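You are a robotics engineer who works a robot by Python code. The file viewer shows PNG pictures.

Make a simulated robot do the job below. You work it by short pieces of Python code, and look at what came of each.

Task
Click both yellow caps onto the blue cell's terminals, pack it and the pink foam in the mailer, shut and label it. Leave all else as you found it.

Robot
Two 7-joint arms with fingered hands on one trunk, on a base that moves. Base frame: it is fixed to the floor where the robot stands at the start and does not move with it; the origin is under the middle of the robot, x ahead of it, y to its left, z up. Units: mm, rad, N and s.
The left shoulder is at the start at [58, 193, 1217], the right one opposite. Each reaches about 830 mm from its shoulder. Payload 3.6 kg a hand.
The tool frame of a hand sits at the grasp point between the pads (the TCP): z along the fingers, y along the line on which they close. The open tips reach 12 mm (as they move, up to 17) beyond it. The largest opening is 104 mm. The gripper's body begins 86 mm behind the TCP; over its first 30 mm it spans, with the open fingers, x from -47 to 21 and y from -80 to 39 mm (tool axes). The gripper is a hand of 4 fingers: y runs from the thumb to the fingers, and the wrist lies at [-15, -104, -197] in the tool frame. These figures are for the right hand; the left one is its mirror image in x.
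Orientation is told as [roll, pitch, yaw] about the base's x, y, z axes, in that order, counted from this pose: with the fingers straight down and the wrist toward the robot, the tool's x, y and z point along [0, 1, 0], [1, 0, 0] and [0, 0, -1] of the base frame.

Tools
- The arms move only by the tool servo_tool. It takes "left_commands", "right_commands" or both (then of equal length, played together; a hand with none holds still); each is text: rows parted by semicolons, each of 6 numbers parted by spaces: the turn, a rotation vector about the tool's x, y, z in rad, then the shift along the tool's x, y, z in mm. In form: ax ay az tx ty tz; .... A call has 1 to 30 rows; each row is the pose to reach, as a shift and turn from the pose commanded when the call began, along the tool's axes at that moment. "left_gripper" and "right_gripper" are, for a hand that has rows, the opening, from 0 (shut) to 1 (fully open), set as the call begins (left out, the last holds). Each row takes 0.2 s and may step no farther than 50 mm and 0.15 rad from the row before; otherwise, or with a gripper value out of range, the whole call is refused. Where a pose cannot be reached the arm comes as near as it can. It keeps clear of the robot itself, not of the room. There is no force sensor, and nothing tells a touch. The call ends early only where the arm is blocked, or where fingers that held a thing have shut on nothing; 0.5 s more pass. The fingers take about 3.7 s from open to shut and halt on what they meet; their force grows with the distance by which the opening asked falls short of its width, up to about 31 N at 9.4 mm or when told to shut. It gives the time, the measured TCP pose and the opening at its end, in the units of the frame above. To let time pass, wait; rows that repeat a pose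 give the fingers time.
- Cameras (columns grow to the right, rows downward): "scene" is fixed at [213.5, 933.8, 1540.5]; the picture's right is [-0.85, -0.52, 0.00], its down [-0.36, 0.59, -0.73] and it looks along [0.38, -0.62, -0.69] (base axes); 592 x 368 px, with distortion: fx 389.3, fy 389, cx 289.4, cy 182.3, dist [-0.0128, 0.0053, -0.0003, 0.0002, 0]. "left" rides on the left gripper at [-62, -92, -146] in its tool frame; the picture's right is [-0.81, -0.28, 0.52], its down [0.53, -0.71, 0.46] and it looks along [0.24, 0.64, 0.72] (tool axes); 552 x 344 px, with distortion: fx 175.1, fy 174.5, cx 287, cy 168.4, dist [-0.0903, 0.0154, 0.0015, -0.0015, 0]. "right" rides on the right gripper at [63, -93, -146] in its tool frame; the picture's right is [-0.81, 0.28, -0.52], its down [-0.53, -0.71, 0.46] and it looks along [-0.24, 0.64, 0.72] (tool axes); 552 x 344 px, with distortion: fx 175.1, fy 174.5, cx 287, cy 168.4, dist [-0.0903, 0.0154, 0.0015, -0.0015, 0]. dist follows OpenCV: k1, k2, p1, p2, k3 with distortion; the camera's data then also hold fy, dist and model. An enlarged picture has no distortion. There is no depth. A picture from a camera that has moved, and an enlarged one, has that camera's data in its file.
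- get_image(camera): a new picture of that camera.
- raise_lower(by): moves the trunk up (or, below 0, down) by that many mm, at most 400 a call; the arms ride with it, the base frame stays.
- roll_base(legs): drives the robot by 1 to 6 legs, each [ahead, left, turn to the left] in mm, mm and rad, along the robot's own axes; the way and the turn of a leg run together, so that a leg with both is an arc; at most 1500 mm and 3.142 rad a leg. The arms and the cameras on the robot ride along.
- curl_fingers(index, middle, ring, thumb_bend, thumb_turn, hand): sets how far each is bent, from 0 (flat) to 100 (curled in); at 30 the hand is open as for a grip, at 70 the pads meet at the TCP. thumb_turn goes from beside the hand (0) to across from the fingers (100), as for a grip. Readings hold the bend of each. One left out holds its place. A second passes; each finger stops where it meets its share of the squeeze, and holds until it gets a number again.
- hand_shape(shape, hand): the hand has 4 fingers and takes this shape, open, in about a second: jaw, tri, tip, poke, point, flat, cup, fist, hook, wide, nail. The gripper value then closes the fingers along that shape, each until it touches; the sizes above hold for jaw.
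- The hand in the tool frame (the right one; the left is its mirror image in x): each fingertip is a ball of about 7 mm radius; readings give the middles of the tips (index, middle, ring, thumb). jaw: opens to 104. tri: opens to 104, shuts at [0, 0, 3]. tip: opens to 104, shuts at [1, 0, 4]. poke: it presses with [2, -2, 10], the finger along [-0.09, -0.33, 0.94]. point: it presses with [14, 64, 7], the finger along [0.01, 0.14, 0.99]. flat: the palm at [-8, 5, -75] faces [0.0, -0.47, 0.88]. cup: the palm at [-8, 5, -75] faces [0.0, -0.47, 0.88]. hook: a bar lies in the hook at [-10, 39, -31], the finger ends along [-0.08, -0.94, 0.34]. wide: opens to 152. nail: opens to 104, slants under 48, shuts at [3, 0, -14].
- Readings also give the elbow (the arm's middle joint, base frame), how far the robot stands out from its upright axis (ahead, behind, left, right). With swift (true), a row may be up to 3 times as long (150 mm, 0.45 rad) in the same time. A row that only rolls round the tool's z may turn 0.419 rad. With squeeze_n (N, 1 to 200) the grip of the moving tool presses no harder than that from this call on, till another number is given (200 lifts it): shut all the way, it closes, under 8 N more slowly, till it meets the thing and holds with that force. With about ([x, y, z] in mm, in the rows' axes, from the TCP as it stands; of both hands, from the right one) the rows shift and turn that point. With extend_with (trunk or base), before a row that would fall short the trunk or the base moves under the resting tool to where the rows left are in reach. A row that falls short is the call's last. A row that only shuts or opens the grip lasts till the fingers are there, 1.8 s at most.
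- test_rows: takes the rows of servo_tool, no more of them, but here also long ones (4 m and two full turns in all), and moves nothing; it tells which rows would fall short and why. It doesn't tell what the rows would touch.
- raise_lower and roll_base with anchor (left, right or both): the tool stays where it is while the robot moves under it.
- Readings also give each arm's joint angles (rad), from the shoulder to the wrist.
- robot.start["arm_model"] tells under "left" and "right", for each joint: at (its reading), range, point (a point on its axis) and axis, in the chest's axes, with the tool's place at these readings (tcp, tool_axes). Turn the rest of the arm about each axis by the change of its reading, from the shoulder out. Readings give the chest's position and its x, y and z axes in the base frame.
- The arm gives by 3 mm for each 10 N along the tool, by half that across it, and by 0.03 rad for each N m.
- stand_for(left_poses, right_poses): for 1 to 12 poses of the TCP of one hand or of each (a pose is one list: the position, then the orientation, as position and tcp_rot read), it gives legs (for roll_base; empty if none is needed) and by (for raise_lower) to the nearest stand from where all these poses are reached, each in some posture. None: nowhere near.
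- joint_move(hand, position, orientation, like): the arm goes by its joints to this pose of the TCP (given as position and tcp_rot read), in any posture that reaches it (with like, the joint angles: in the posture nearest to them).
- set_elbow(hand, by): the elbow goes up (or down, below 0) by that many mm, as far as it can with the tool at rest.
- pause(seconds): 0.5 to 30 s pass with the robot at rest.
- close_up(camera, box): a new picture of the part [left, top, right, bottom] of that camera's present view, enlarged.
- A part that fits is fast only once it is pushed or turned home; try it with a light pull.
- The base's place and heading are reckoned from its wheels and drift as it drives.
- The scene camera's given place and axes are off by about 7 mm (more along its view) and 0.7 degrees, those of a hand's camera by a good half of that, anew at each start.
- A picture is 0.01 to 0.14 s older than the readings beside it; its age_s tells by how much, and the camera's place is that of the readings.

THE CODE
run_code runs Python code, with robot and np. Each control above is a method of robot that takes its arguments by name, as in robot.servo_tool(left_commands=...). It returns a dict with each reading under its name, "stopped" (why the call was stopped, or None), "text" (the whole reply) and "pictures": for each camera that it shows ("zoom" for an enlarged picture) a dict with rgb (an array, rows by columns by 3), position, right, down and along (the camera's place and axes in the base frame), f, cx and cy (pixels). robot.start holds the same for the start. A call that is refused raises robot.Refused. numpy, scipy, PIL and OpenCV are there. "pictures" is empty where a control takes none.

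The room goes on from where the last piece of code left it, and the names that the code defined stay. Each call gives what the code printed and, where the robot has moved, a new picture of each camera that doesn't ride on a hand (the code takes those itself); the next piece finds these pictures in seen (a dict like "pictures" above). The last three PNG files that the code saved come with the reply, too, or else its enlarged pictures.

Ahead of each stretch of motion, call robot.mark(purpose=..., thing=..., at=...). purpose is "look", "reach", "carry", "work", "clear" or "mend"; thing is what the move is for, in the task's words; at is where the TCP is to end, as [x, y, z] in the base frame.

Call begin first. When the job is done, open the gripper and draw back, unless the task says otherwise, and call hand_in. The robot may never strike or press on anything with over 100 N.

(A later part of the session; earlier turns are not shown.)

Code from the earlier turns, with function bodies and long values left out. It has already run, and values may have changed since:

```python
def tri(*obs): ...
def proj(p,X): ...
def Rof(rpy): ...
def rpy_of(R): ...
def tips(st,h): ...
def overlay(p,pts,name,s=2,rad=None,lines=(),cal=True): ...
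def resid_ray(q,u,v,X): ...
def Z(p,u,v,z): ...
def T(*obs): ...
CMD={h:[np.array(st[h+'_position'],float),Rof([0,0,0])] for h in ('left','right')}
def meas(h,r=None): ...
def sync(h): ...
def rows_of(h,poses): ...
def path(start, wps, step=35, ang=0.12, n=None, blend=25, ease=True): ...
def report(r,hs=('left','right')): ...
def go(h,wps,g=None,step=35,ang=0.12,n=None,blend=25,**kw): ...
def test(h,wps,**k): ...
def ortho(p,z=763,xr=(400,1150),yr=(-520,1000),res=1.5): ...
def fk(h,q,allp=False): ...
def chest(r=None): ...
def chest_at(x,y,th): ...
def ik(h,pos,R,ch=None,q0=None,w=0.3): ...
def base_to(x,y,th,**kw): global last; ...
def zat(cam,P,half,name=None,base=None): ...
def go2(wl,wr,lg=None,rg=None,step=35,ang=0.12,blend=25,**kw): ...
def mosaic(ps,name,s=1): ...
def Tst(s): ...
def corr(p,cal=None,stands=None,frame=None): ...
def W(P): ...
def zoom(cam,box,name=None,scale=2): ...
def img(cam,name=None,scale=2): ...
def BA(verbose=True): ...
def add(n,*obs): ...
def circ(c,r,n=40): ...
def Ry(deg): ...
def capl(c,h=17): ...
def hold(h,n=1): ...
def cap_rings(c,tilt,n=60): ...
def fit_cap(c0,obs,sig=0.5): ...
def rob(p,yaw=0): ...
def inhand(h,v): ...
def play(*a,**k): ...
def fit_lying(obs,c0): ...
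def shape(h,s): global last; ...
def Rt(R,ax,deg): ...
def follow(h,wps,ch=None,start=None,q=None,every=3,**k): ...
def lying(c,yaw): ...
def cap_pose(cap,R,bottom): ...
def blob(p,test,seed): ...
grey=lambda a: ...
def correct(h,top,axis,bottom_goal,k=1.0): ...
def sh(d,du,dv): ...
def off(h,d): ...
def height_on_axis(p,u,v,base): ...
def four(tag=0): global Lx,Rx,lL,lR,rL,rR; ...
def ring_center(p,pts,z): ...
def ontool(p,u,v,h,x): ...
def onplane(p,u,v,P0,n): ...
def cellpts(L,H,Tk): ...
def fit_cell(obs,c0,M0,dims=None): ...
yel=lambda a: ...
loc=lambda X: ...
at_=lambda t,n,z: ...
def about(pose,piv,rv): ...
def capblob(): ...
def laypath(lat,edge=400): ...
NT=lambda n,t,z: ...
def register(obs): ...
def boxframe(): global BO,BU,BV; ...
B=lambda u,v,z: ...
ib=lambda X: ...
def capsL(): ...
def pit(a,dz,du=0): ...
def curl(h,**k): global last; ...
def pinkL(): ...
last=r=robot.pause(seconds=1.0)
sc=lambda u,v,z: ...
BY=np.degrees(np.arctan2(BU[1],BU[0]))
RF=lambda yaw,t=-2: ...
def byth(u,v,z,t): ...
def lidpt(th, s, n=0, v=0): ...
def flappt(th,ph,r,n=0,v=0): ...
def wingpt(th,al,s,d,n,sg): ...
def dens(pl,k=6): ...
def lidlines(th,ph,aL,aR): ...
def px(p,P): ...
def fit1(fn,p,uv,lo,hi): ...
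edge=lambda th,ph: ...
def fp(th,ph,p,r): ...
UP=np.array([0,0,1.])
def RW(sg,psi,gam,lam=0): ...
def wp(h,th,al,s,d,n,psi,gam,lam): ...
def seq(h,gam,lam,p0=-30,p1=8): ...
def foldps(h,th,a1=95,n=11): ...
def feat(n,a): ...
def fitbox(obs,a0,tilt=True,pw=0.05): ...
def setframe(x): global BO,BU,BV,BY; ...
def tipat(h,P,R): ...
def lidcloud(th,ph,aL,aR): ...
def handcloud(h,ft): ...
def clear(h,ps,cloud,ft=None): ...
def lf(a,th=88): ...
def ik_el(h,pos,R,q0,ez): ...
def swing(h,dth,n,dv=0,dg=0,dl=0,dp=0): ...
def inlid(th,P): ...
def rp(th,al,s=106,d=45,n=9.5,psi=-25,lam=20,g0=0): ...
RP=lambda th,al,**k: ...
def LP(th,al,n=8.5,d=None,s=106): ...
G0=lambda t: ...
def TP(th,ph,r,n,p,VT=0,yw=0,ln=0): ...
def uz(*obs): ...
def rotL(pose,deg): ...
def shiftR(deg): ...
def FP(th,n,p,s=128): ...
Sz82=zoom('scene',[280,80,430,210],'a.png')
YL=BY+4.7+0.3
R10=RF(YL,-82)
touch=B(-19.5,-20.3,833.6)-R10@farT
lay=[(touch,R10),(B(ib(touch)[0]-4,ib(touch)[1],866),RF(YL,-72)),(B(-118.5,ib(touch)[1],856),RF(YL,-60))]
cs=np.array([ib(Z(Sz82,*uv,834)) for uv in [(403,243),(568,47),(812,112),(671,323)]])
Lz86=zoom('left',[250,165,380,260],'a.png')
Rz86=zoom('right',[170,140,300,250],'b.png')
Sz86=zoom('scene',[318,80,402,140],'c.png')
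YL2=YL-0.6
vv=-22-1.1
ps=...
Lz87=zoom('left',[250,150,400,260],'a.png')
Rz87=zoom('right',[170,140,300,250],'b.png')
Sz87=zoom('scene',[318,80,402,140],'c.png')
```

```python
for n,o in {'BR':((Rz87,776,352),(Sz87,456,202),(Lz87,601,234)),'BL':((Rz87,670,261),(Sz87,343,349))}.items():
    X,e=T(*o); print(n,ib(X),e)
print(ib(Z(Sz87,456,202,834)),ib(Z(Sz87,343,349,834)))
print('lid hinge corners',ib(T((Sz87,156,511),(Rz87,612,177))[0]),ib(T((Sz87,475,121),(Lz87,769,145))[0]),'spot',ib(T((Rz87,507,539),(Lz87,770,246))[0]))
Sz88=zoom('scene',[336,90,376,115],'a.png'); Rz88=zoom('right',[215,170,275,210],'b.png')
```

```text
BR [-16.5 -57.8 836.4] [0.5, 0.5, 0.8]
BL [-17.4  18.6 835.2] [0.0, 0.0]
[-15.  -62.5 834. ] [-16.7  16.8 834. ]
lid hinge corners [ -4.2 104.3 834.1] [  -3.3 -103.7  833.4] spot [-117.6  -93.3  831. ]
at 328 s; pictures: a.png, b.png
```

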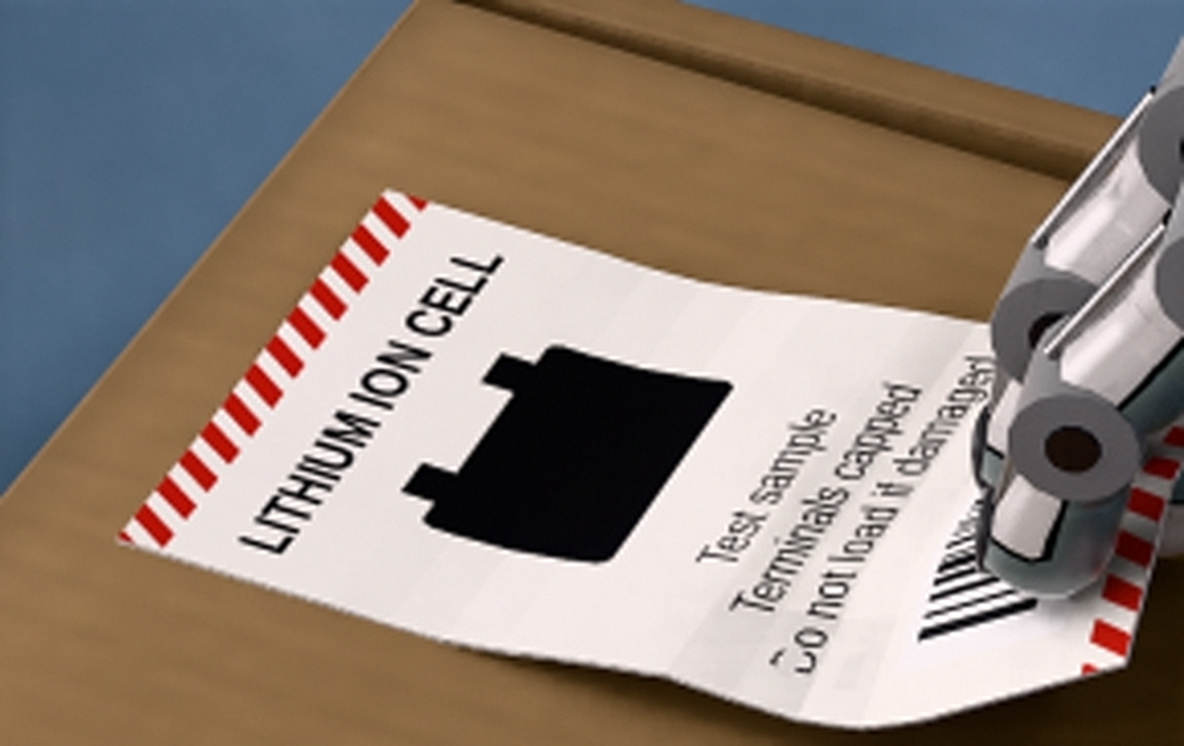

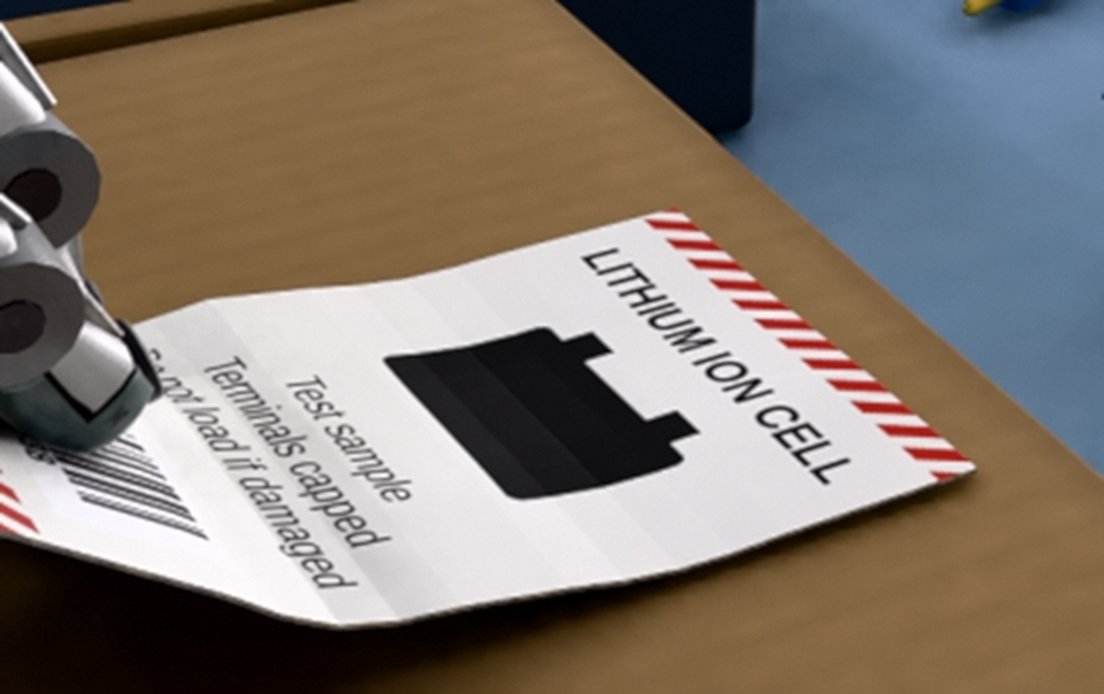

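```python
ok=None
for yw,p in [(70,4),(60,4),(70,7),(50,4),(60,7)]:
    RR=RF(BY+yw,-p); wr=[(B(-55,-105,915),RR),(B(-39,-20,885),RR),(B(-39,-20,858),RR)]
    pr=path(CMD['right'],wr); t=robot.test_rows(right_commands=rows_of('right',pr+[(B(-39,-20,844),RR)]))['text']; print(yw,p,t[:90].split('\n')[0])
    if t.startswith('every row'): ok=True; break
assert ok
PL,rl=handcloud('left',last['left_fingertips']); PL=meas('left')[0]+PL@meas('left')[1].T
PR,rr=handcloud('right',last['right_fingertips'])
cc=[(np.linalg.norm((p_+PR@R_.T)[:,None]-PL[None],axis=2)-rr[:,None]-rl[None]).min() for p_,R_ in pr]; print(np.array(cc)); assert min(cc)>15
robot.mark(purpose='reach',thing='label',at=B(-39,-20,847).tolist())
play(right=pr,left=path(CMD['left'],[off('left',-2*BU-0.5*BV)],n=len(pr)),rg=0.11)
print([ib(t) for t in tips(last,'right')])
R89=img('right','b.png'); Sz89=zoom('scene',[318,80,402,140],'c.png'); Lz89=zoom('left',[250,150,400,260],'a.png')
```

```text
70 4 every row is in reach
[128.7 117.3 106.8  97.2  88.7  81.   72.8  64.1  61.2  49.3  46.5]
t 330.3 stopped: None
left [552.  -89.  853.2] [-0.002, -1.013, 0.141] err [ 1.3  0.4 -0.8] rot err [-0.001, -0.001, 0.001] gap 0.2 wide
right [630.2 -80.7 858.4] [0.001, -0.069, 1.281] err [1.6 0.3 0.4] rot err [-0.0, 0.001, -0.002] gap 15.6 wide
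[array([-38. ,  -3.5, 855. ]), array([-22.4,  -8.8, 855.3]), array([ -6.9, -14.3, 859.6]), array([-42.7, -34.8, 854.1])]
at 330 s; pictures: scene, b.png, c.png, a.png
```

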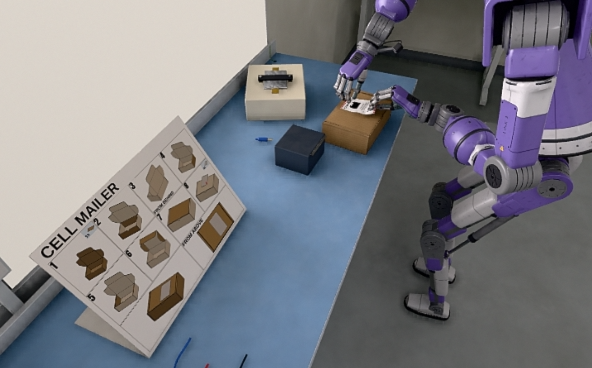

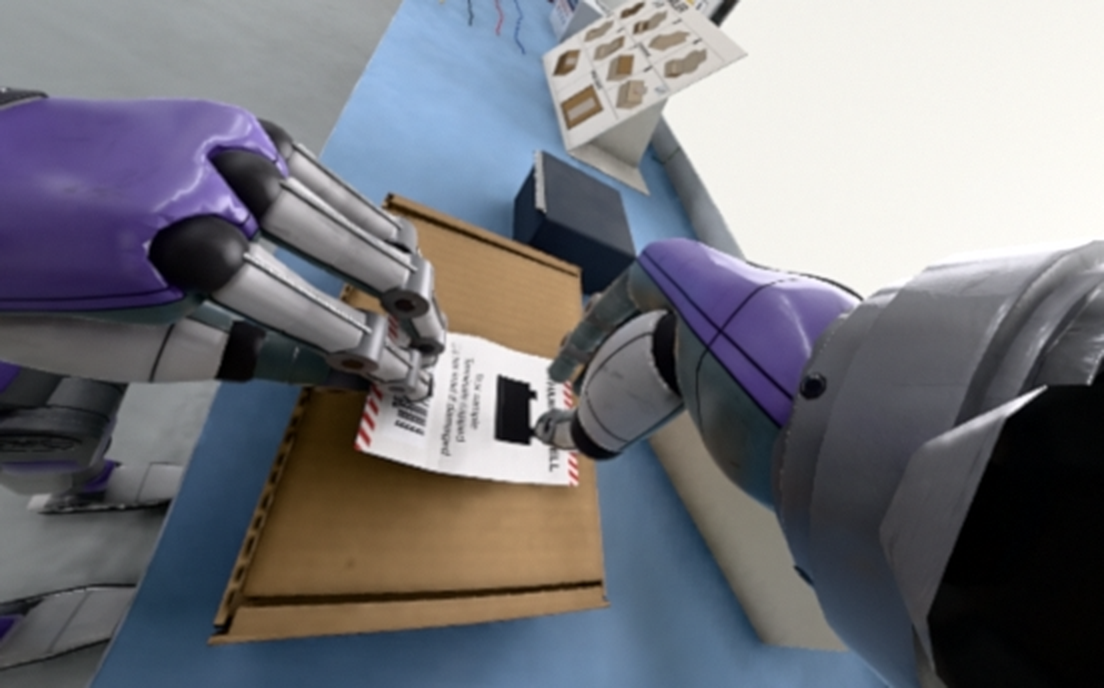

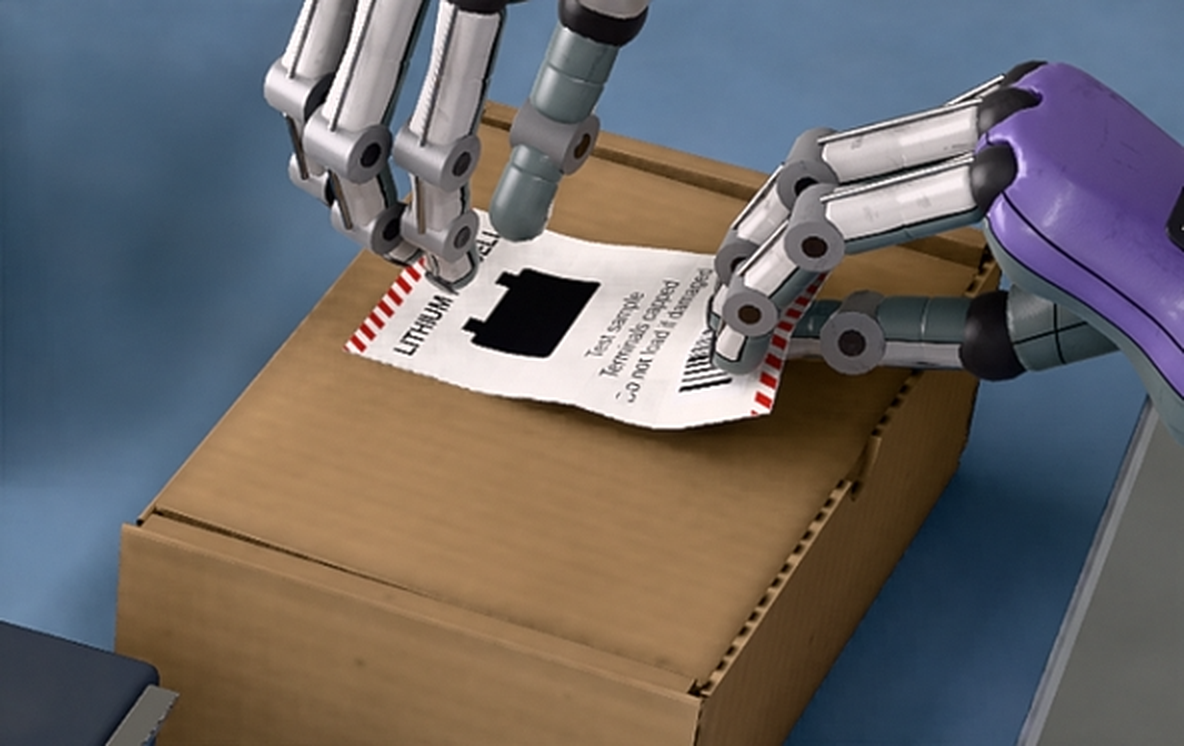

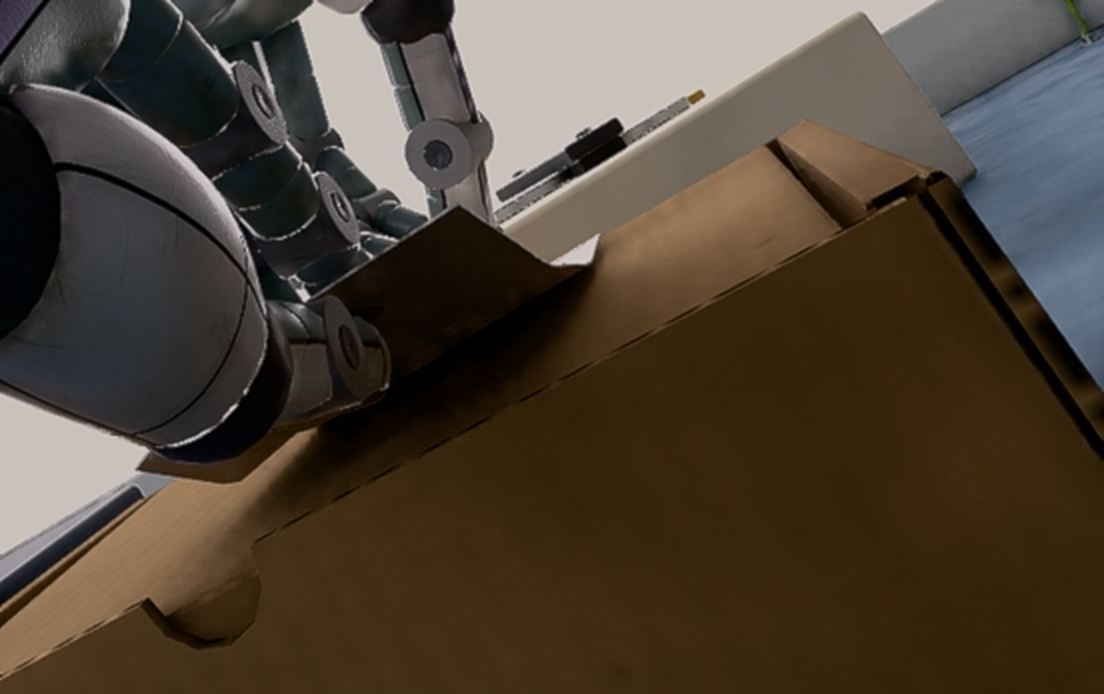

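```python
robot.mark(purpose='work',thing='label',at=B(-42,-20,846).tolist())
play(right=[(B(-42,-20,z),RR) for z in (853,849.5,847,845.3)],left=path(CMD['left'],[off('left',2*BU)],n=4))
print([ib(t) for t in tips(last,'right')])
robot.mark(purpose='clear',thing='label',at=off('left',-36*BU+[0,0,8])[0].tolist())
play(left=[off('left',a*BU+[0,0,b]) for a,b in [(0.7,2.5),(1.5,5),(1.5,6.5),(0,7),(-8,7),(-18,7),(-28,7.5),(-36,8)]],lg=0.1)
print([ib(t) for t in tips(last,'left')])
R90=img('right','b.png'); Sz90=zoom('scene',[318,80,402,140],'c.png'); Lz90=zoom('left',[250,150,400,260],'a.png')
```

```text
t 331.3 stopped: None
left [551.8 -89.4 853.7] [-0.001, -1.013, 0.139] err [-0.9 -0.1 -0.3] rot err [-0.0, -0.001, -0.0] gap 0.2 wide
right [625.1 -81.6 846.6] [0.001, -0.07, 1.283] err [-0.5 -0.4  1.3] rot err [0.0, 0.001, -0.0] gap 15.9 wide
[array([-43.2,  -4.1, 843.3]), array([-27.6,  -9.4, 843.6]), array([-12. , -14.8, 847.8]), array([-47.8, -35.4, 842.3])]
t 333.7 stopped: None
left [516.5 -92.  863.7] [-0.002, -1.013, 0.141] err [-0.3 -0.5  1.7] rot err [-0.001, -0.001, 0.001] gap 15.2 wide
[array([-140.6,  -28.8,  873.3]), array([-142.1,  -12.4,  873.3]), array([-145.6,    3.3,  876.8]), array([-156.7,  -24.1,  849.3])]
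at 334 s; pictures: scene, b.png, c.png, a.png
```

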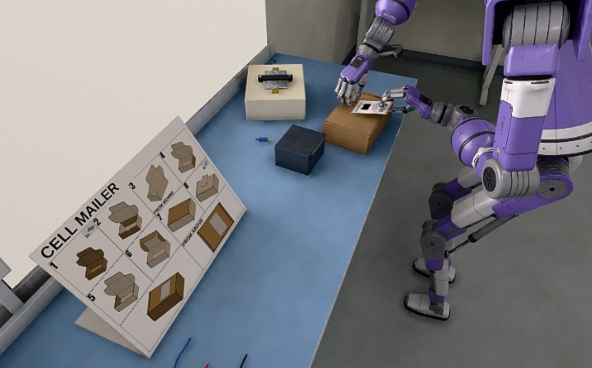

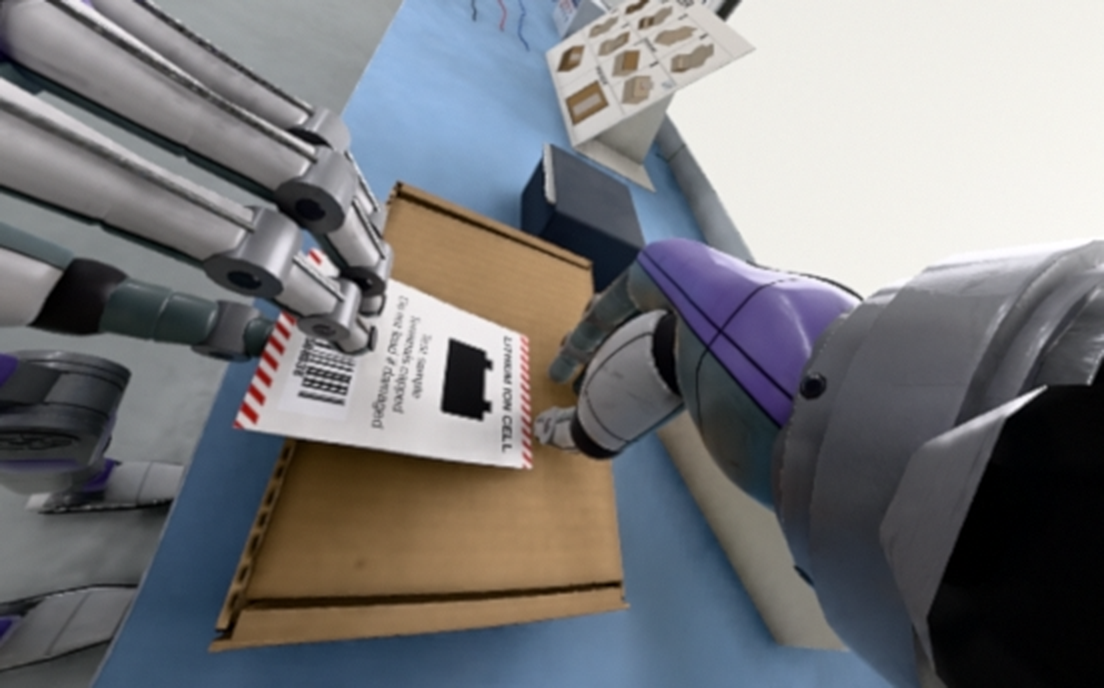

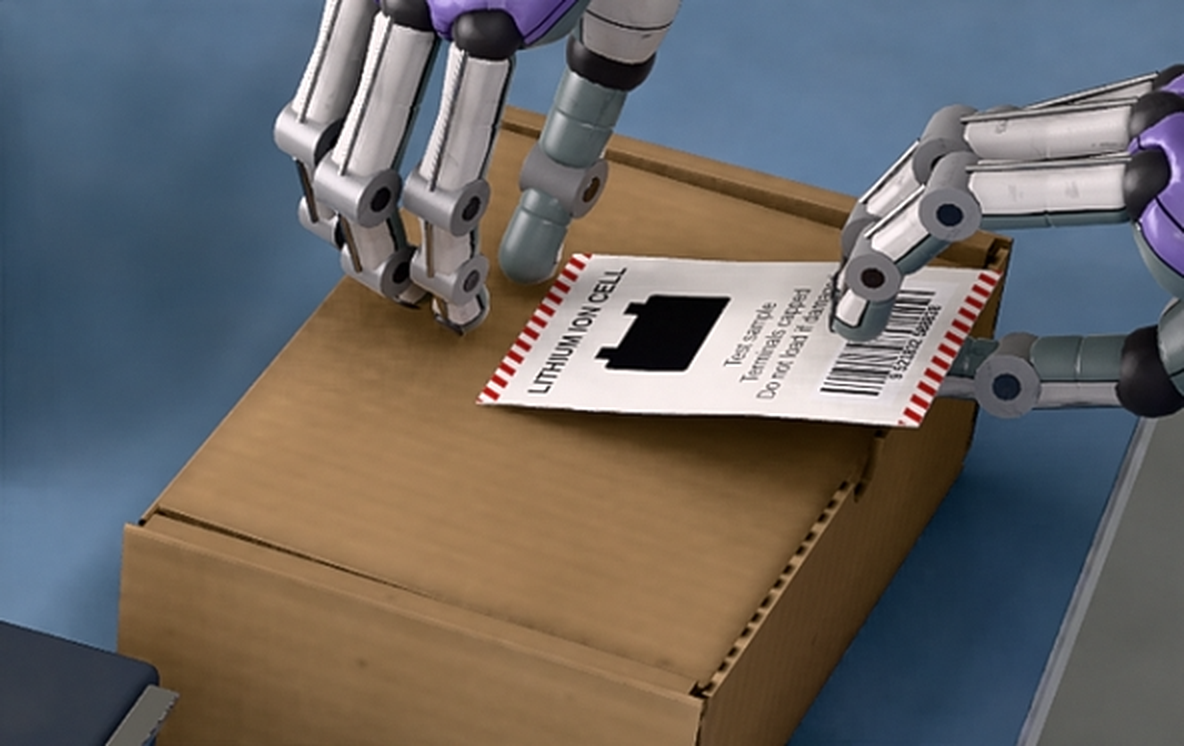

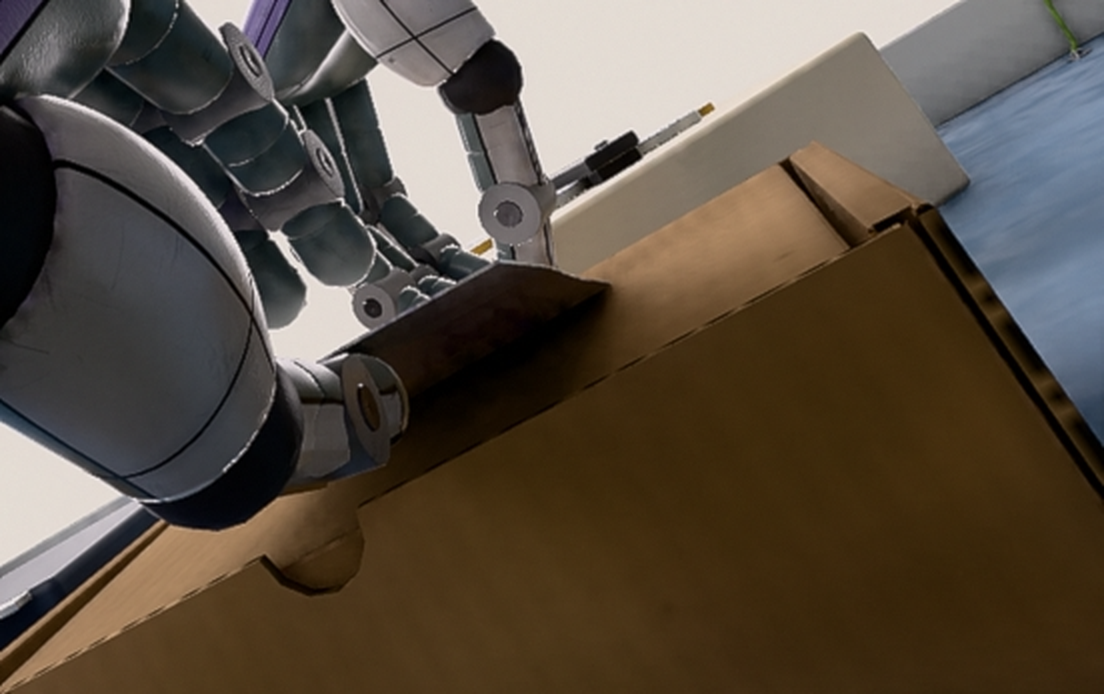

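```python
print(ib(meas('right')[0]))
robot.mark(purpose='mend',thing='label',at=B(-112,-23,885).tolist())
play(left=[off('left',[0,0,-3]),off('left',[0,0,-6]),off('left',[0,0,-6])],right=[(B(-42,-22,z),RR) for z in (853,866,880)],lg=0.0)
print([ib(t) for t in tips(last,'left')],last['left_fingertips'])
R91=zoom('right',[100,100,320,260],'b.png'); Sz91=zoom('scene',[318,80,402,140],'c.png'); Lz91=zoom('left',[250,150,400,260],'a.png')
```

```text
[-42.8 -20.5 846.3]
t 334.9 stopped: None
left [517.3 -92.7 855.7] [-0.001, -1.013, 0.139] err [ 0.5 -1.2 -0.3] rot err [-0.0, -0.001, -0.0] gap 0.0 wide
right [625.4 -82.3 880.2] [0.002, -0.07, 1.284] err [-0.4  0.9  0.2] rot err [0.001, 0.002, 0.001] gap 15.6 wide
[array([-144.5,  -30.5,  857.4]), array([-146.2,  -13.2,  856.6]), array([-151.3,    2.4,  857.9]), array([-153.9,  -24.9,  847.1])] [[-6.1, 4.5, 4.1], [11.2, 3.7, 4.2], [27.2, 2.7, 0.2], [0.2, -8.9, 2.0]]
at 335 s; pictures: scene, b.png, c.png, a.png
```

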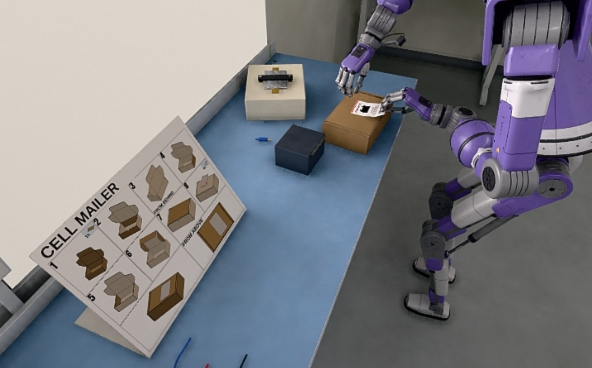

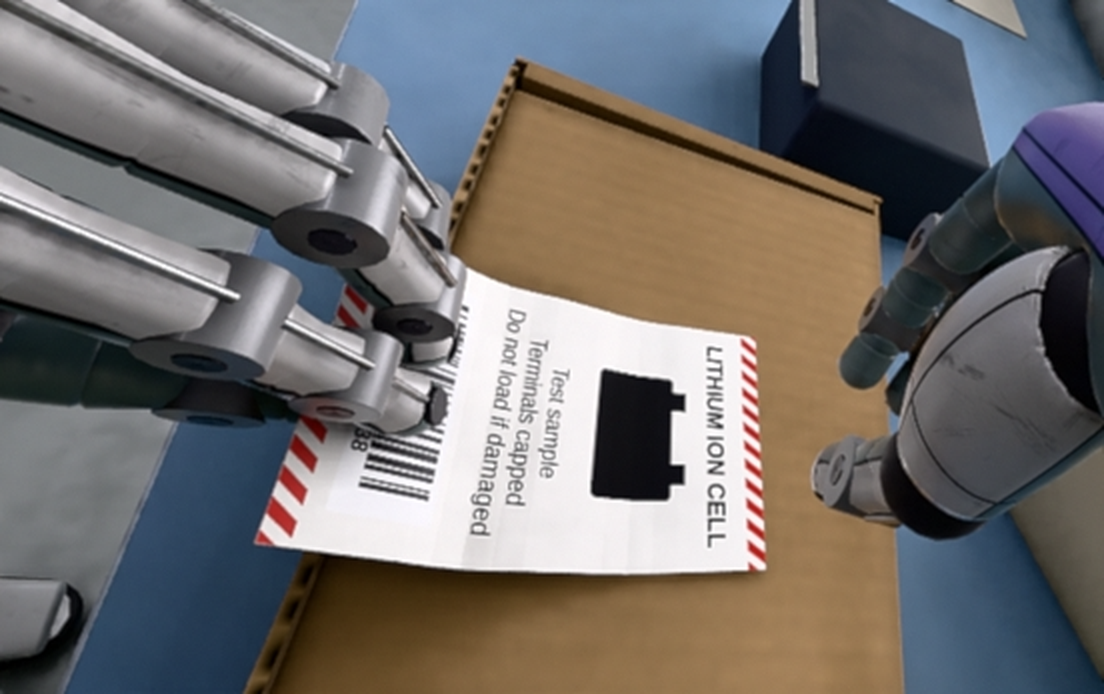

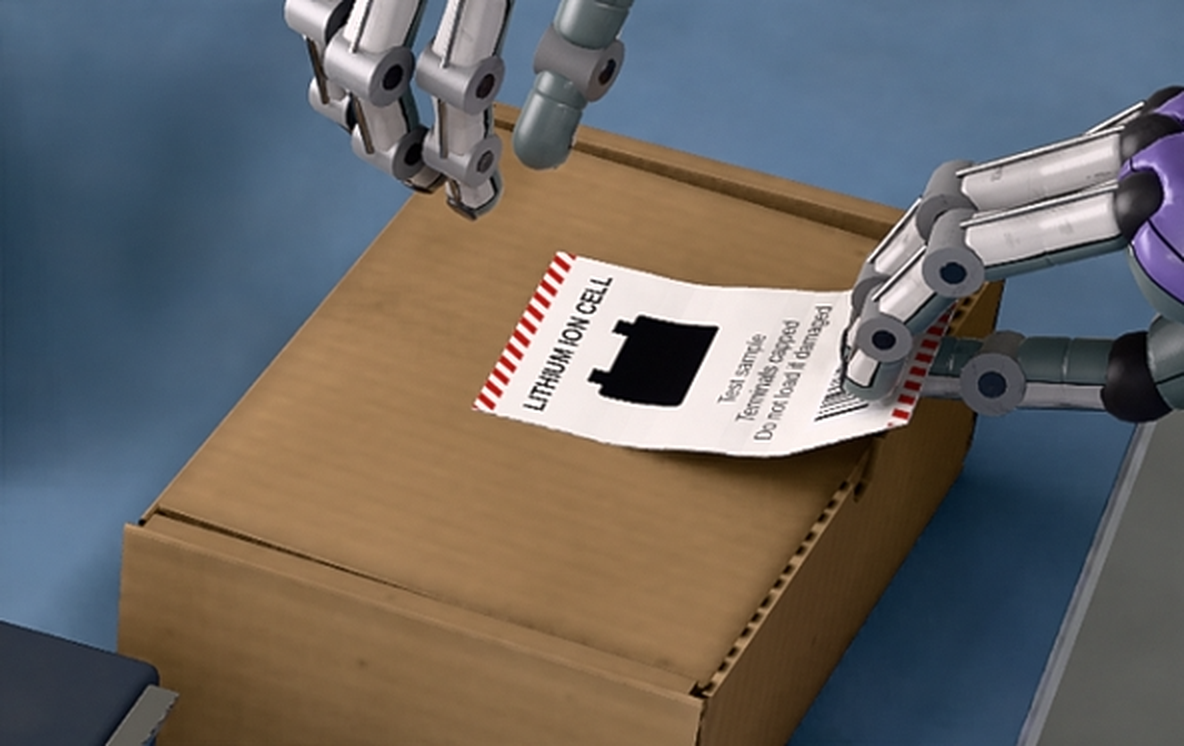

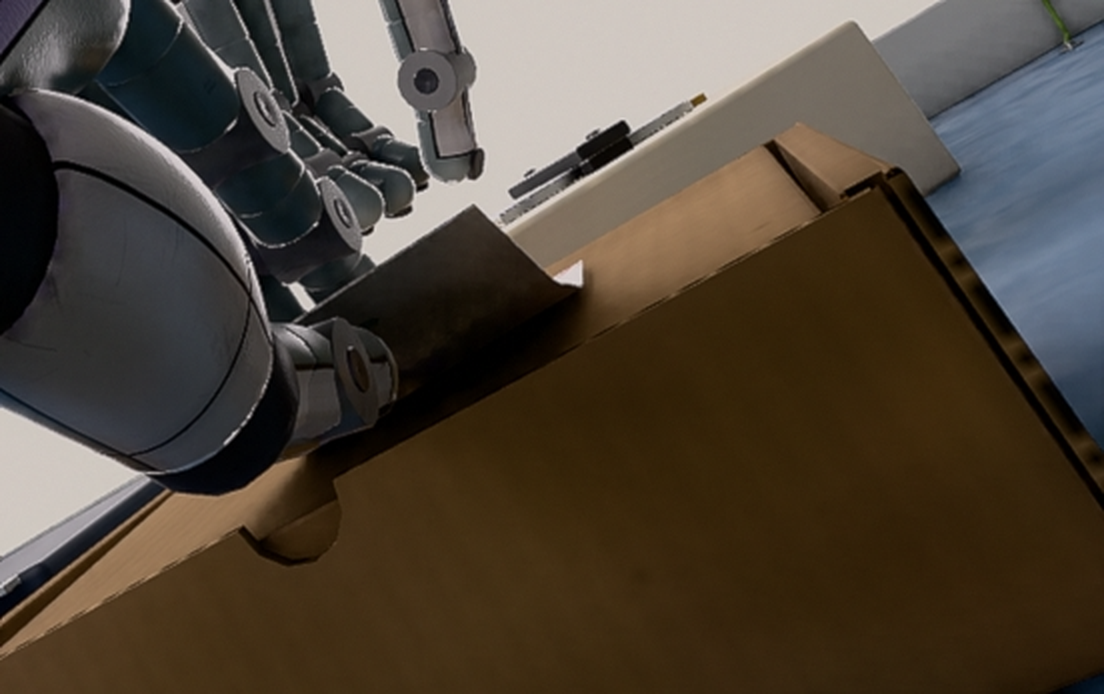

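```python
w=[(B(-149,vv,866),RF(YL2,-70)),(B(-145,vv,880),RF(YL2,-81)),(B(-140,vv,886),RF(YL2,-82)),(B(-111,vv,885),RF(YL2,-82))]
pl=path(CMD['left'],w,step=8,ang=0.1,blend=4)
play(left=pl,right=path(CMD['right'],[off('right',[0,0,10])],n=len(pl)))
print([ib(t) for t in tips(last,'left')],last['left_fingertips'])
R92=zoom('right',[100,100,320,260],'b.png'); Sz92=zoom('scene',[318,80,402,140],'c.png'); Lz92=zoom('left',[250,150,400,260],'a.png')
```

```text
t 337.3 stopped: None
left [555.4 -89.  884.7] [0.013, -1.427, 0.125] err [-1.6 -0.5 -0.3] rot err [0.001, 0.004, -0.0] gap 0.8 wide
right [626.  -82.4 888.9] [0.002, -0.07, 1.284] err [ 0.2  0.8 -1.1] rot err [0.001, 0.002, 0.001] gap 15.6 wide
[array([-107.8,  -28.7,  888.8]), array([-108.8,  -12. ,  887.8]), array([-114.2,    4.3,  885.2]), array([-111.4,  -22.9,  877. ])] [[-5.6, 4.7, 3.7], [11.2, 3.7, 4.2], [27.8, 0.5, 0.4], [0.5, -7.4, 2.3]]
at 337 s; pictures: scene, b.png, c.png, a.png
```

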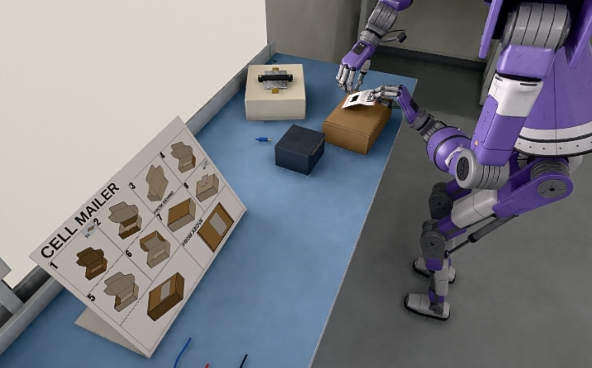

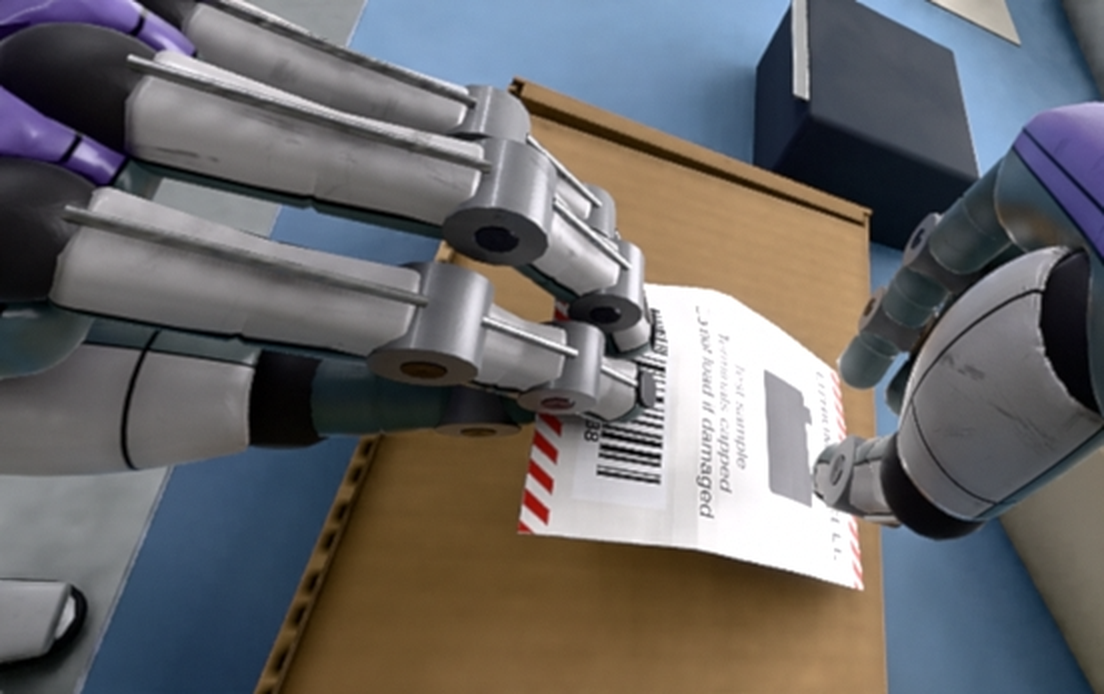

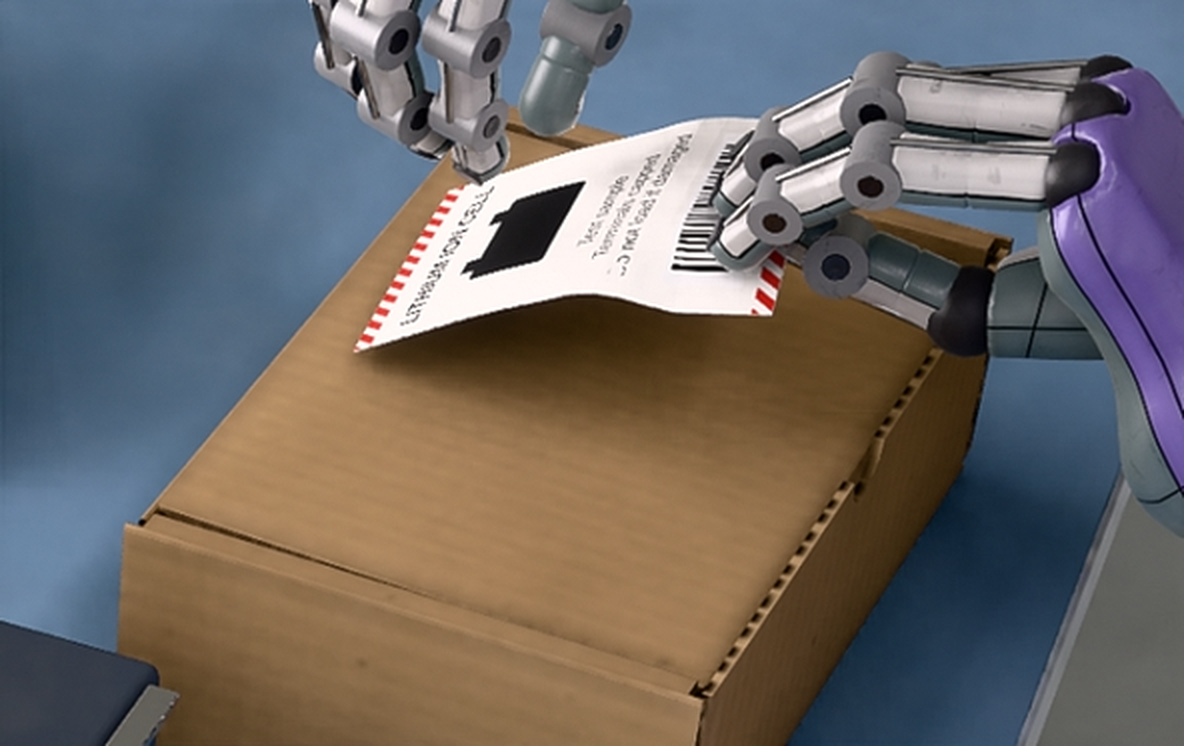

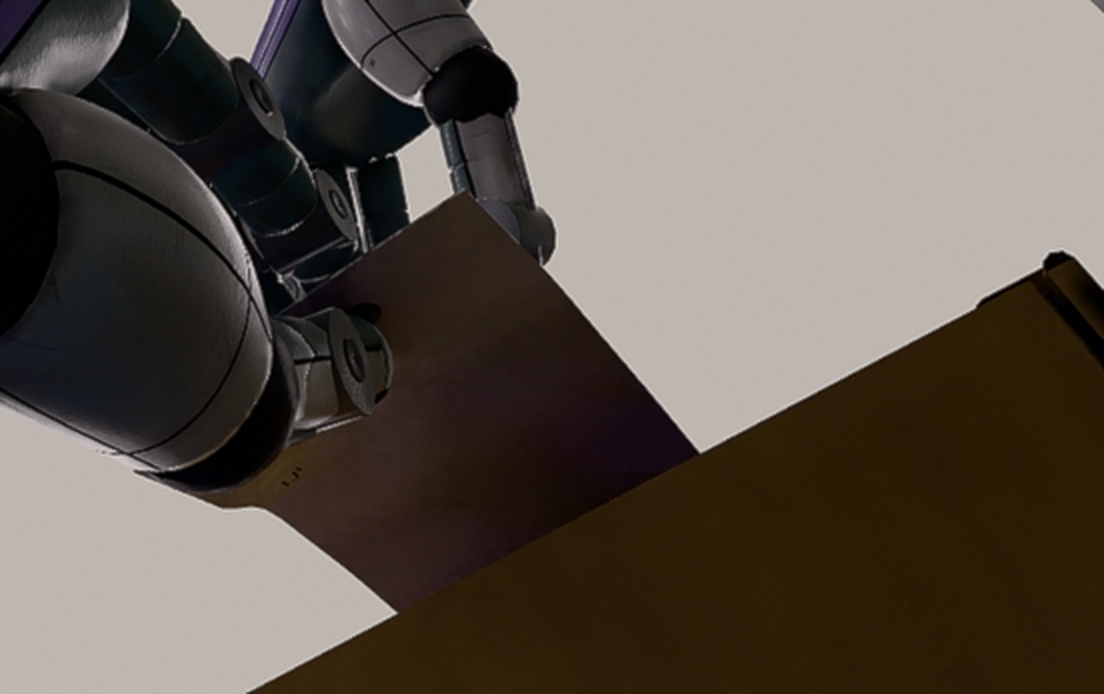

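```python
c1=np.array([ib(Z(Sz86,*uv,834)) for uv in [(121,526),(1009,239),(700,699)]]); c2=np.array([ib(Z(Sz92,*uv,834)) for uv in [(123,526),(1013,240),(701,700)]]); print(c2-c1)
setframe(np.array([-0.7,0.2,0,0,0,-0.25]))
Xs={}
for n,o in {'BR':((R92,864,590),(Sz92,448,190)),'BL':((R92,836,366),(Sz92,354,352)),'FR':((Lz92,466,190),(R92,517,533)),'FL':((Lz92,134,472),(Sz92,774,317))}.items():
    X,e=T(*o); Xs[n]=ib(X); print(n,ib(X),e)
far=(Xs['BR']+Xs['BL'])/2; near=(Xs['FR']+Xs['FL'])/2; ya=np.degrees(np.arctan2(far[1]-near[1],far[0]-near[0])); print(far,near,ya,ib(meas('left')[0]))
```

```text
[[-0.4 -0.2  0. ]
 [-1.1 -0.   0. ]
 [-0.3  0.3  0. ]]
frame [665.6 -58.8   0. ] 3.27
BR [-14.5 -53.7 842.5] [0.0, 0.0]
BL [-22.1  24.4 839.2] [0.1, 0.1]
FR [-116.7  -60.6  889.4] [0.8, 0.8]
FL [-125.6   12.3  874.9] [0.4, 0.4]
[-18.3 -14.7 840.8] [-121.2  -24.2  882.2] 5.267743390929284 [-111.8  -23.8  884.7]
at 337 s; pictures: none, as the robot has not moved
```

```python
YL3=YL2-5.4; vv=ib(CMD['left'][0])[1]+3.2
ps=[(B(-111.3,vv-1.6,884),RF(YL2-2.7,-82))]+[(B(u,vv,z),RF(YL3,-p)) for u,z,p in [(-112.6,882.5,82),(-112.8,879.5,82),(-113.3,876.5,81.5),(-116.2,872,78),(-118.6,867,73),(-119.8,862,68),(-120.2,857.5,62.5),(-120.4,854.5,58)]]
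robot.mark(purpose='carry',thing='label',at=ps[-1][0].tolist())
play(left=ps,right=path(CMD['right'],[off('right',[0,0,0.01]),(B(-47,-20,862),RR)],n=len(ps)))
print([ib(t) for t in tips(last,'left')],[ib(t) for t in tips(last,'right')])
R93=zoom('right',[100,100,320,260],'b.png'); Sz93=zoom('scene',[318,80,402,140],'c.png'); Lz93=zoom('left',[250,150,400,260],'a.png')
```

```text
t 339.5 stopped: None
left [546.4 -87.4 854.7] [0.0, -1.014, 0.043] err [-0.2 -1.5  0.2] rot err [0.0, -0.002, -0.001] gap 0.1 wide
right [619.7 -82.5 861.1] [0.002, -0.07, 1.283] err [-0.1 -1.  -0.9] rot err [0.001, 0.002, -0.0] gap 15.6 wide
[array([-115.1,  -27.4,  856.7]), array([-115. ,  -10.6,  855.6]), array([-119. ,    4.6,  856.2]), array([-122.6,  -21.2,  847.2])] [array([-48. ,  -4.7, 857.8]), array([-32.3, -10. , 858.1]), array([-16.7, -15.3, 862.2]), array([-52.4, -36.1, 856.8])]
at 340 s; pictures: scene, b.png, c.png, a.png
```

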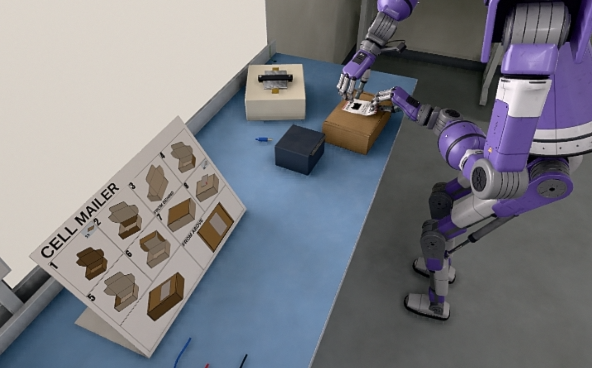

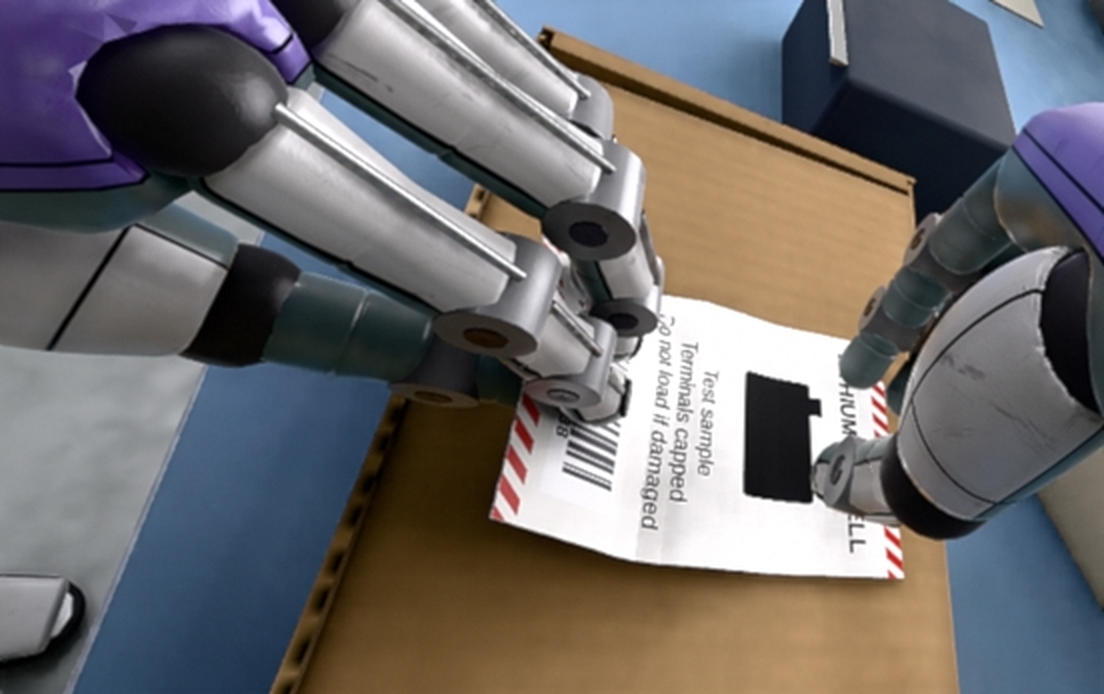

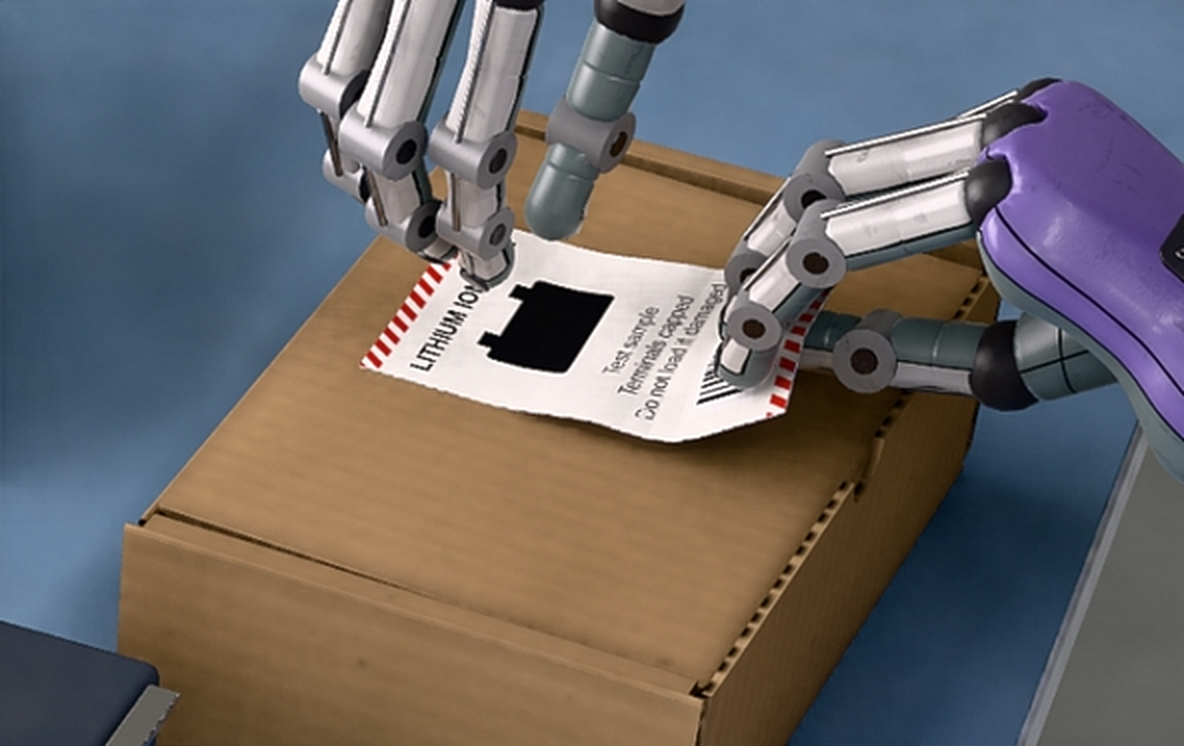

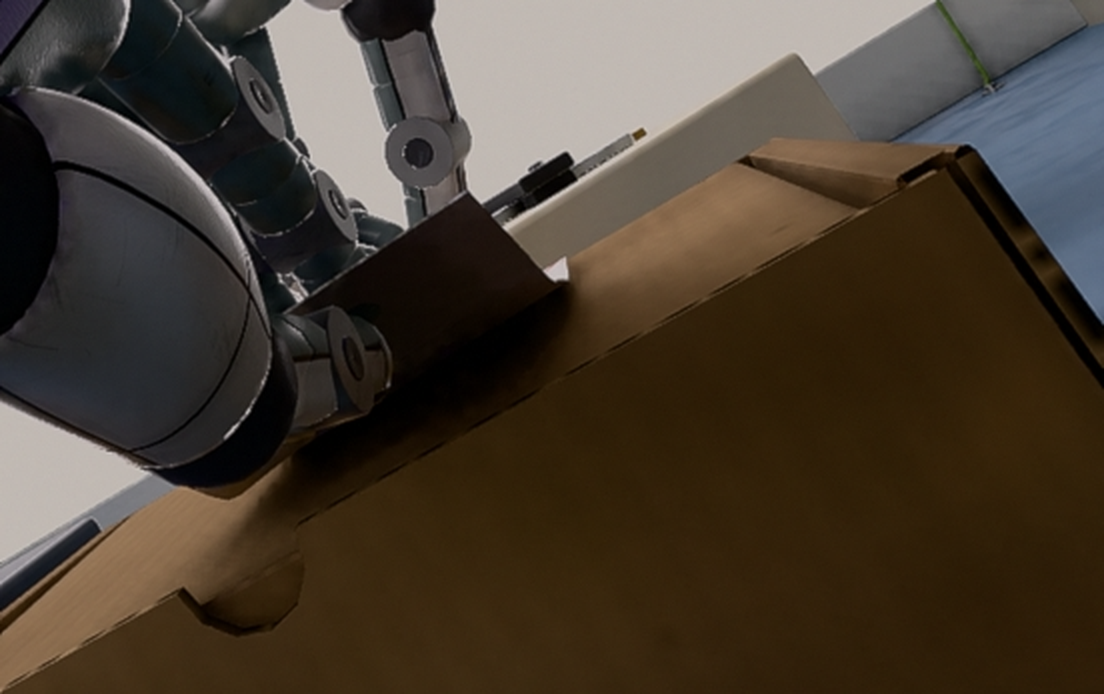

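```python
print('BL',ib(Z(Sz93,358,365,835)),'left edge',ib(Z(Sz93,470,400,834)),'BR',ib(Z(R93,904,578,835.5)),'right edge',ib(Z(R93,770,574,834.7)),ib(T((R93,904,578),(Lz93,567,257))[0]))
print('FR',ib(T((R93,488,519),(Lz93,465,192))[0]),'FL',ib(T((Sz93,786,415),(Lz93,135,465))[0]))
print('box by R',ib(Z(R93,917,182,834.5)),ib(Z(R93,546,27,834.5)),ib(Z(R93,952,620,835.5)))
```

```text
BL [-23.   23.3 835. ] left edge [-54.  23. 834.] BR [-21.  -54.3 835.5] right edge [-61.5 -56.1 834.7] [-21.3 -54.4 836. ]
FR [-128.7  -57.1  862.4] FL [-133.9   17.4  851.9]
box by R [ -1.2 111.3 834.5] [-151.2  110.9  834.5] [ -5.3 -64.5 835.5]
at 340 s; pictures: none, as the robot has not moved
```

```python
P_,R_=about(CMD['left'],CMD['left'][0],np.radians(-2.3)*UP); tgt=(P_+2.5*BU-0.8*BV,R_)
play(left=path(CMD['left'],[tgt],n=3))
print([ib(t) for t in tips(last,'left')])
R94=zoom('right',[100,100,320,260],'b.png'); Sz94=zoom('scene',[318,80,402,140],'c.png')
```

```text
t 340.4 stopped: None
left [547.4 -87.3 855. ] [0.001, -1.013, 0.005] err [-1.7 -0.7  0.5] rot err [0.001, -0.001, 0.002] gap 0.1 wide
[array([-113.7,  -27.1,  857.6]), array([-114.3,  -10.7,  857.2]), array([-117.1,    4.5,  856.5]), array([-121.6,  -21.1,  847.5])]
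at 340 s; pictures: scene, b.png, c.png
```

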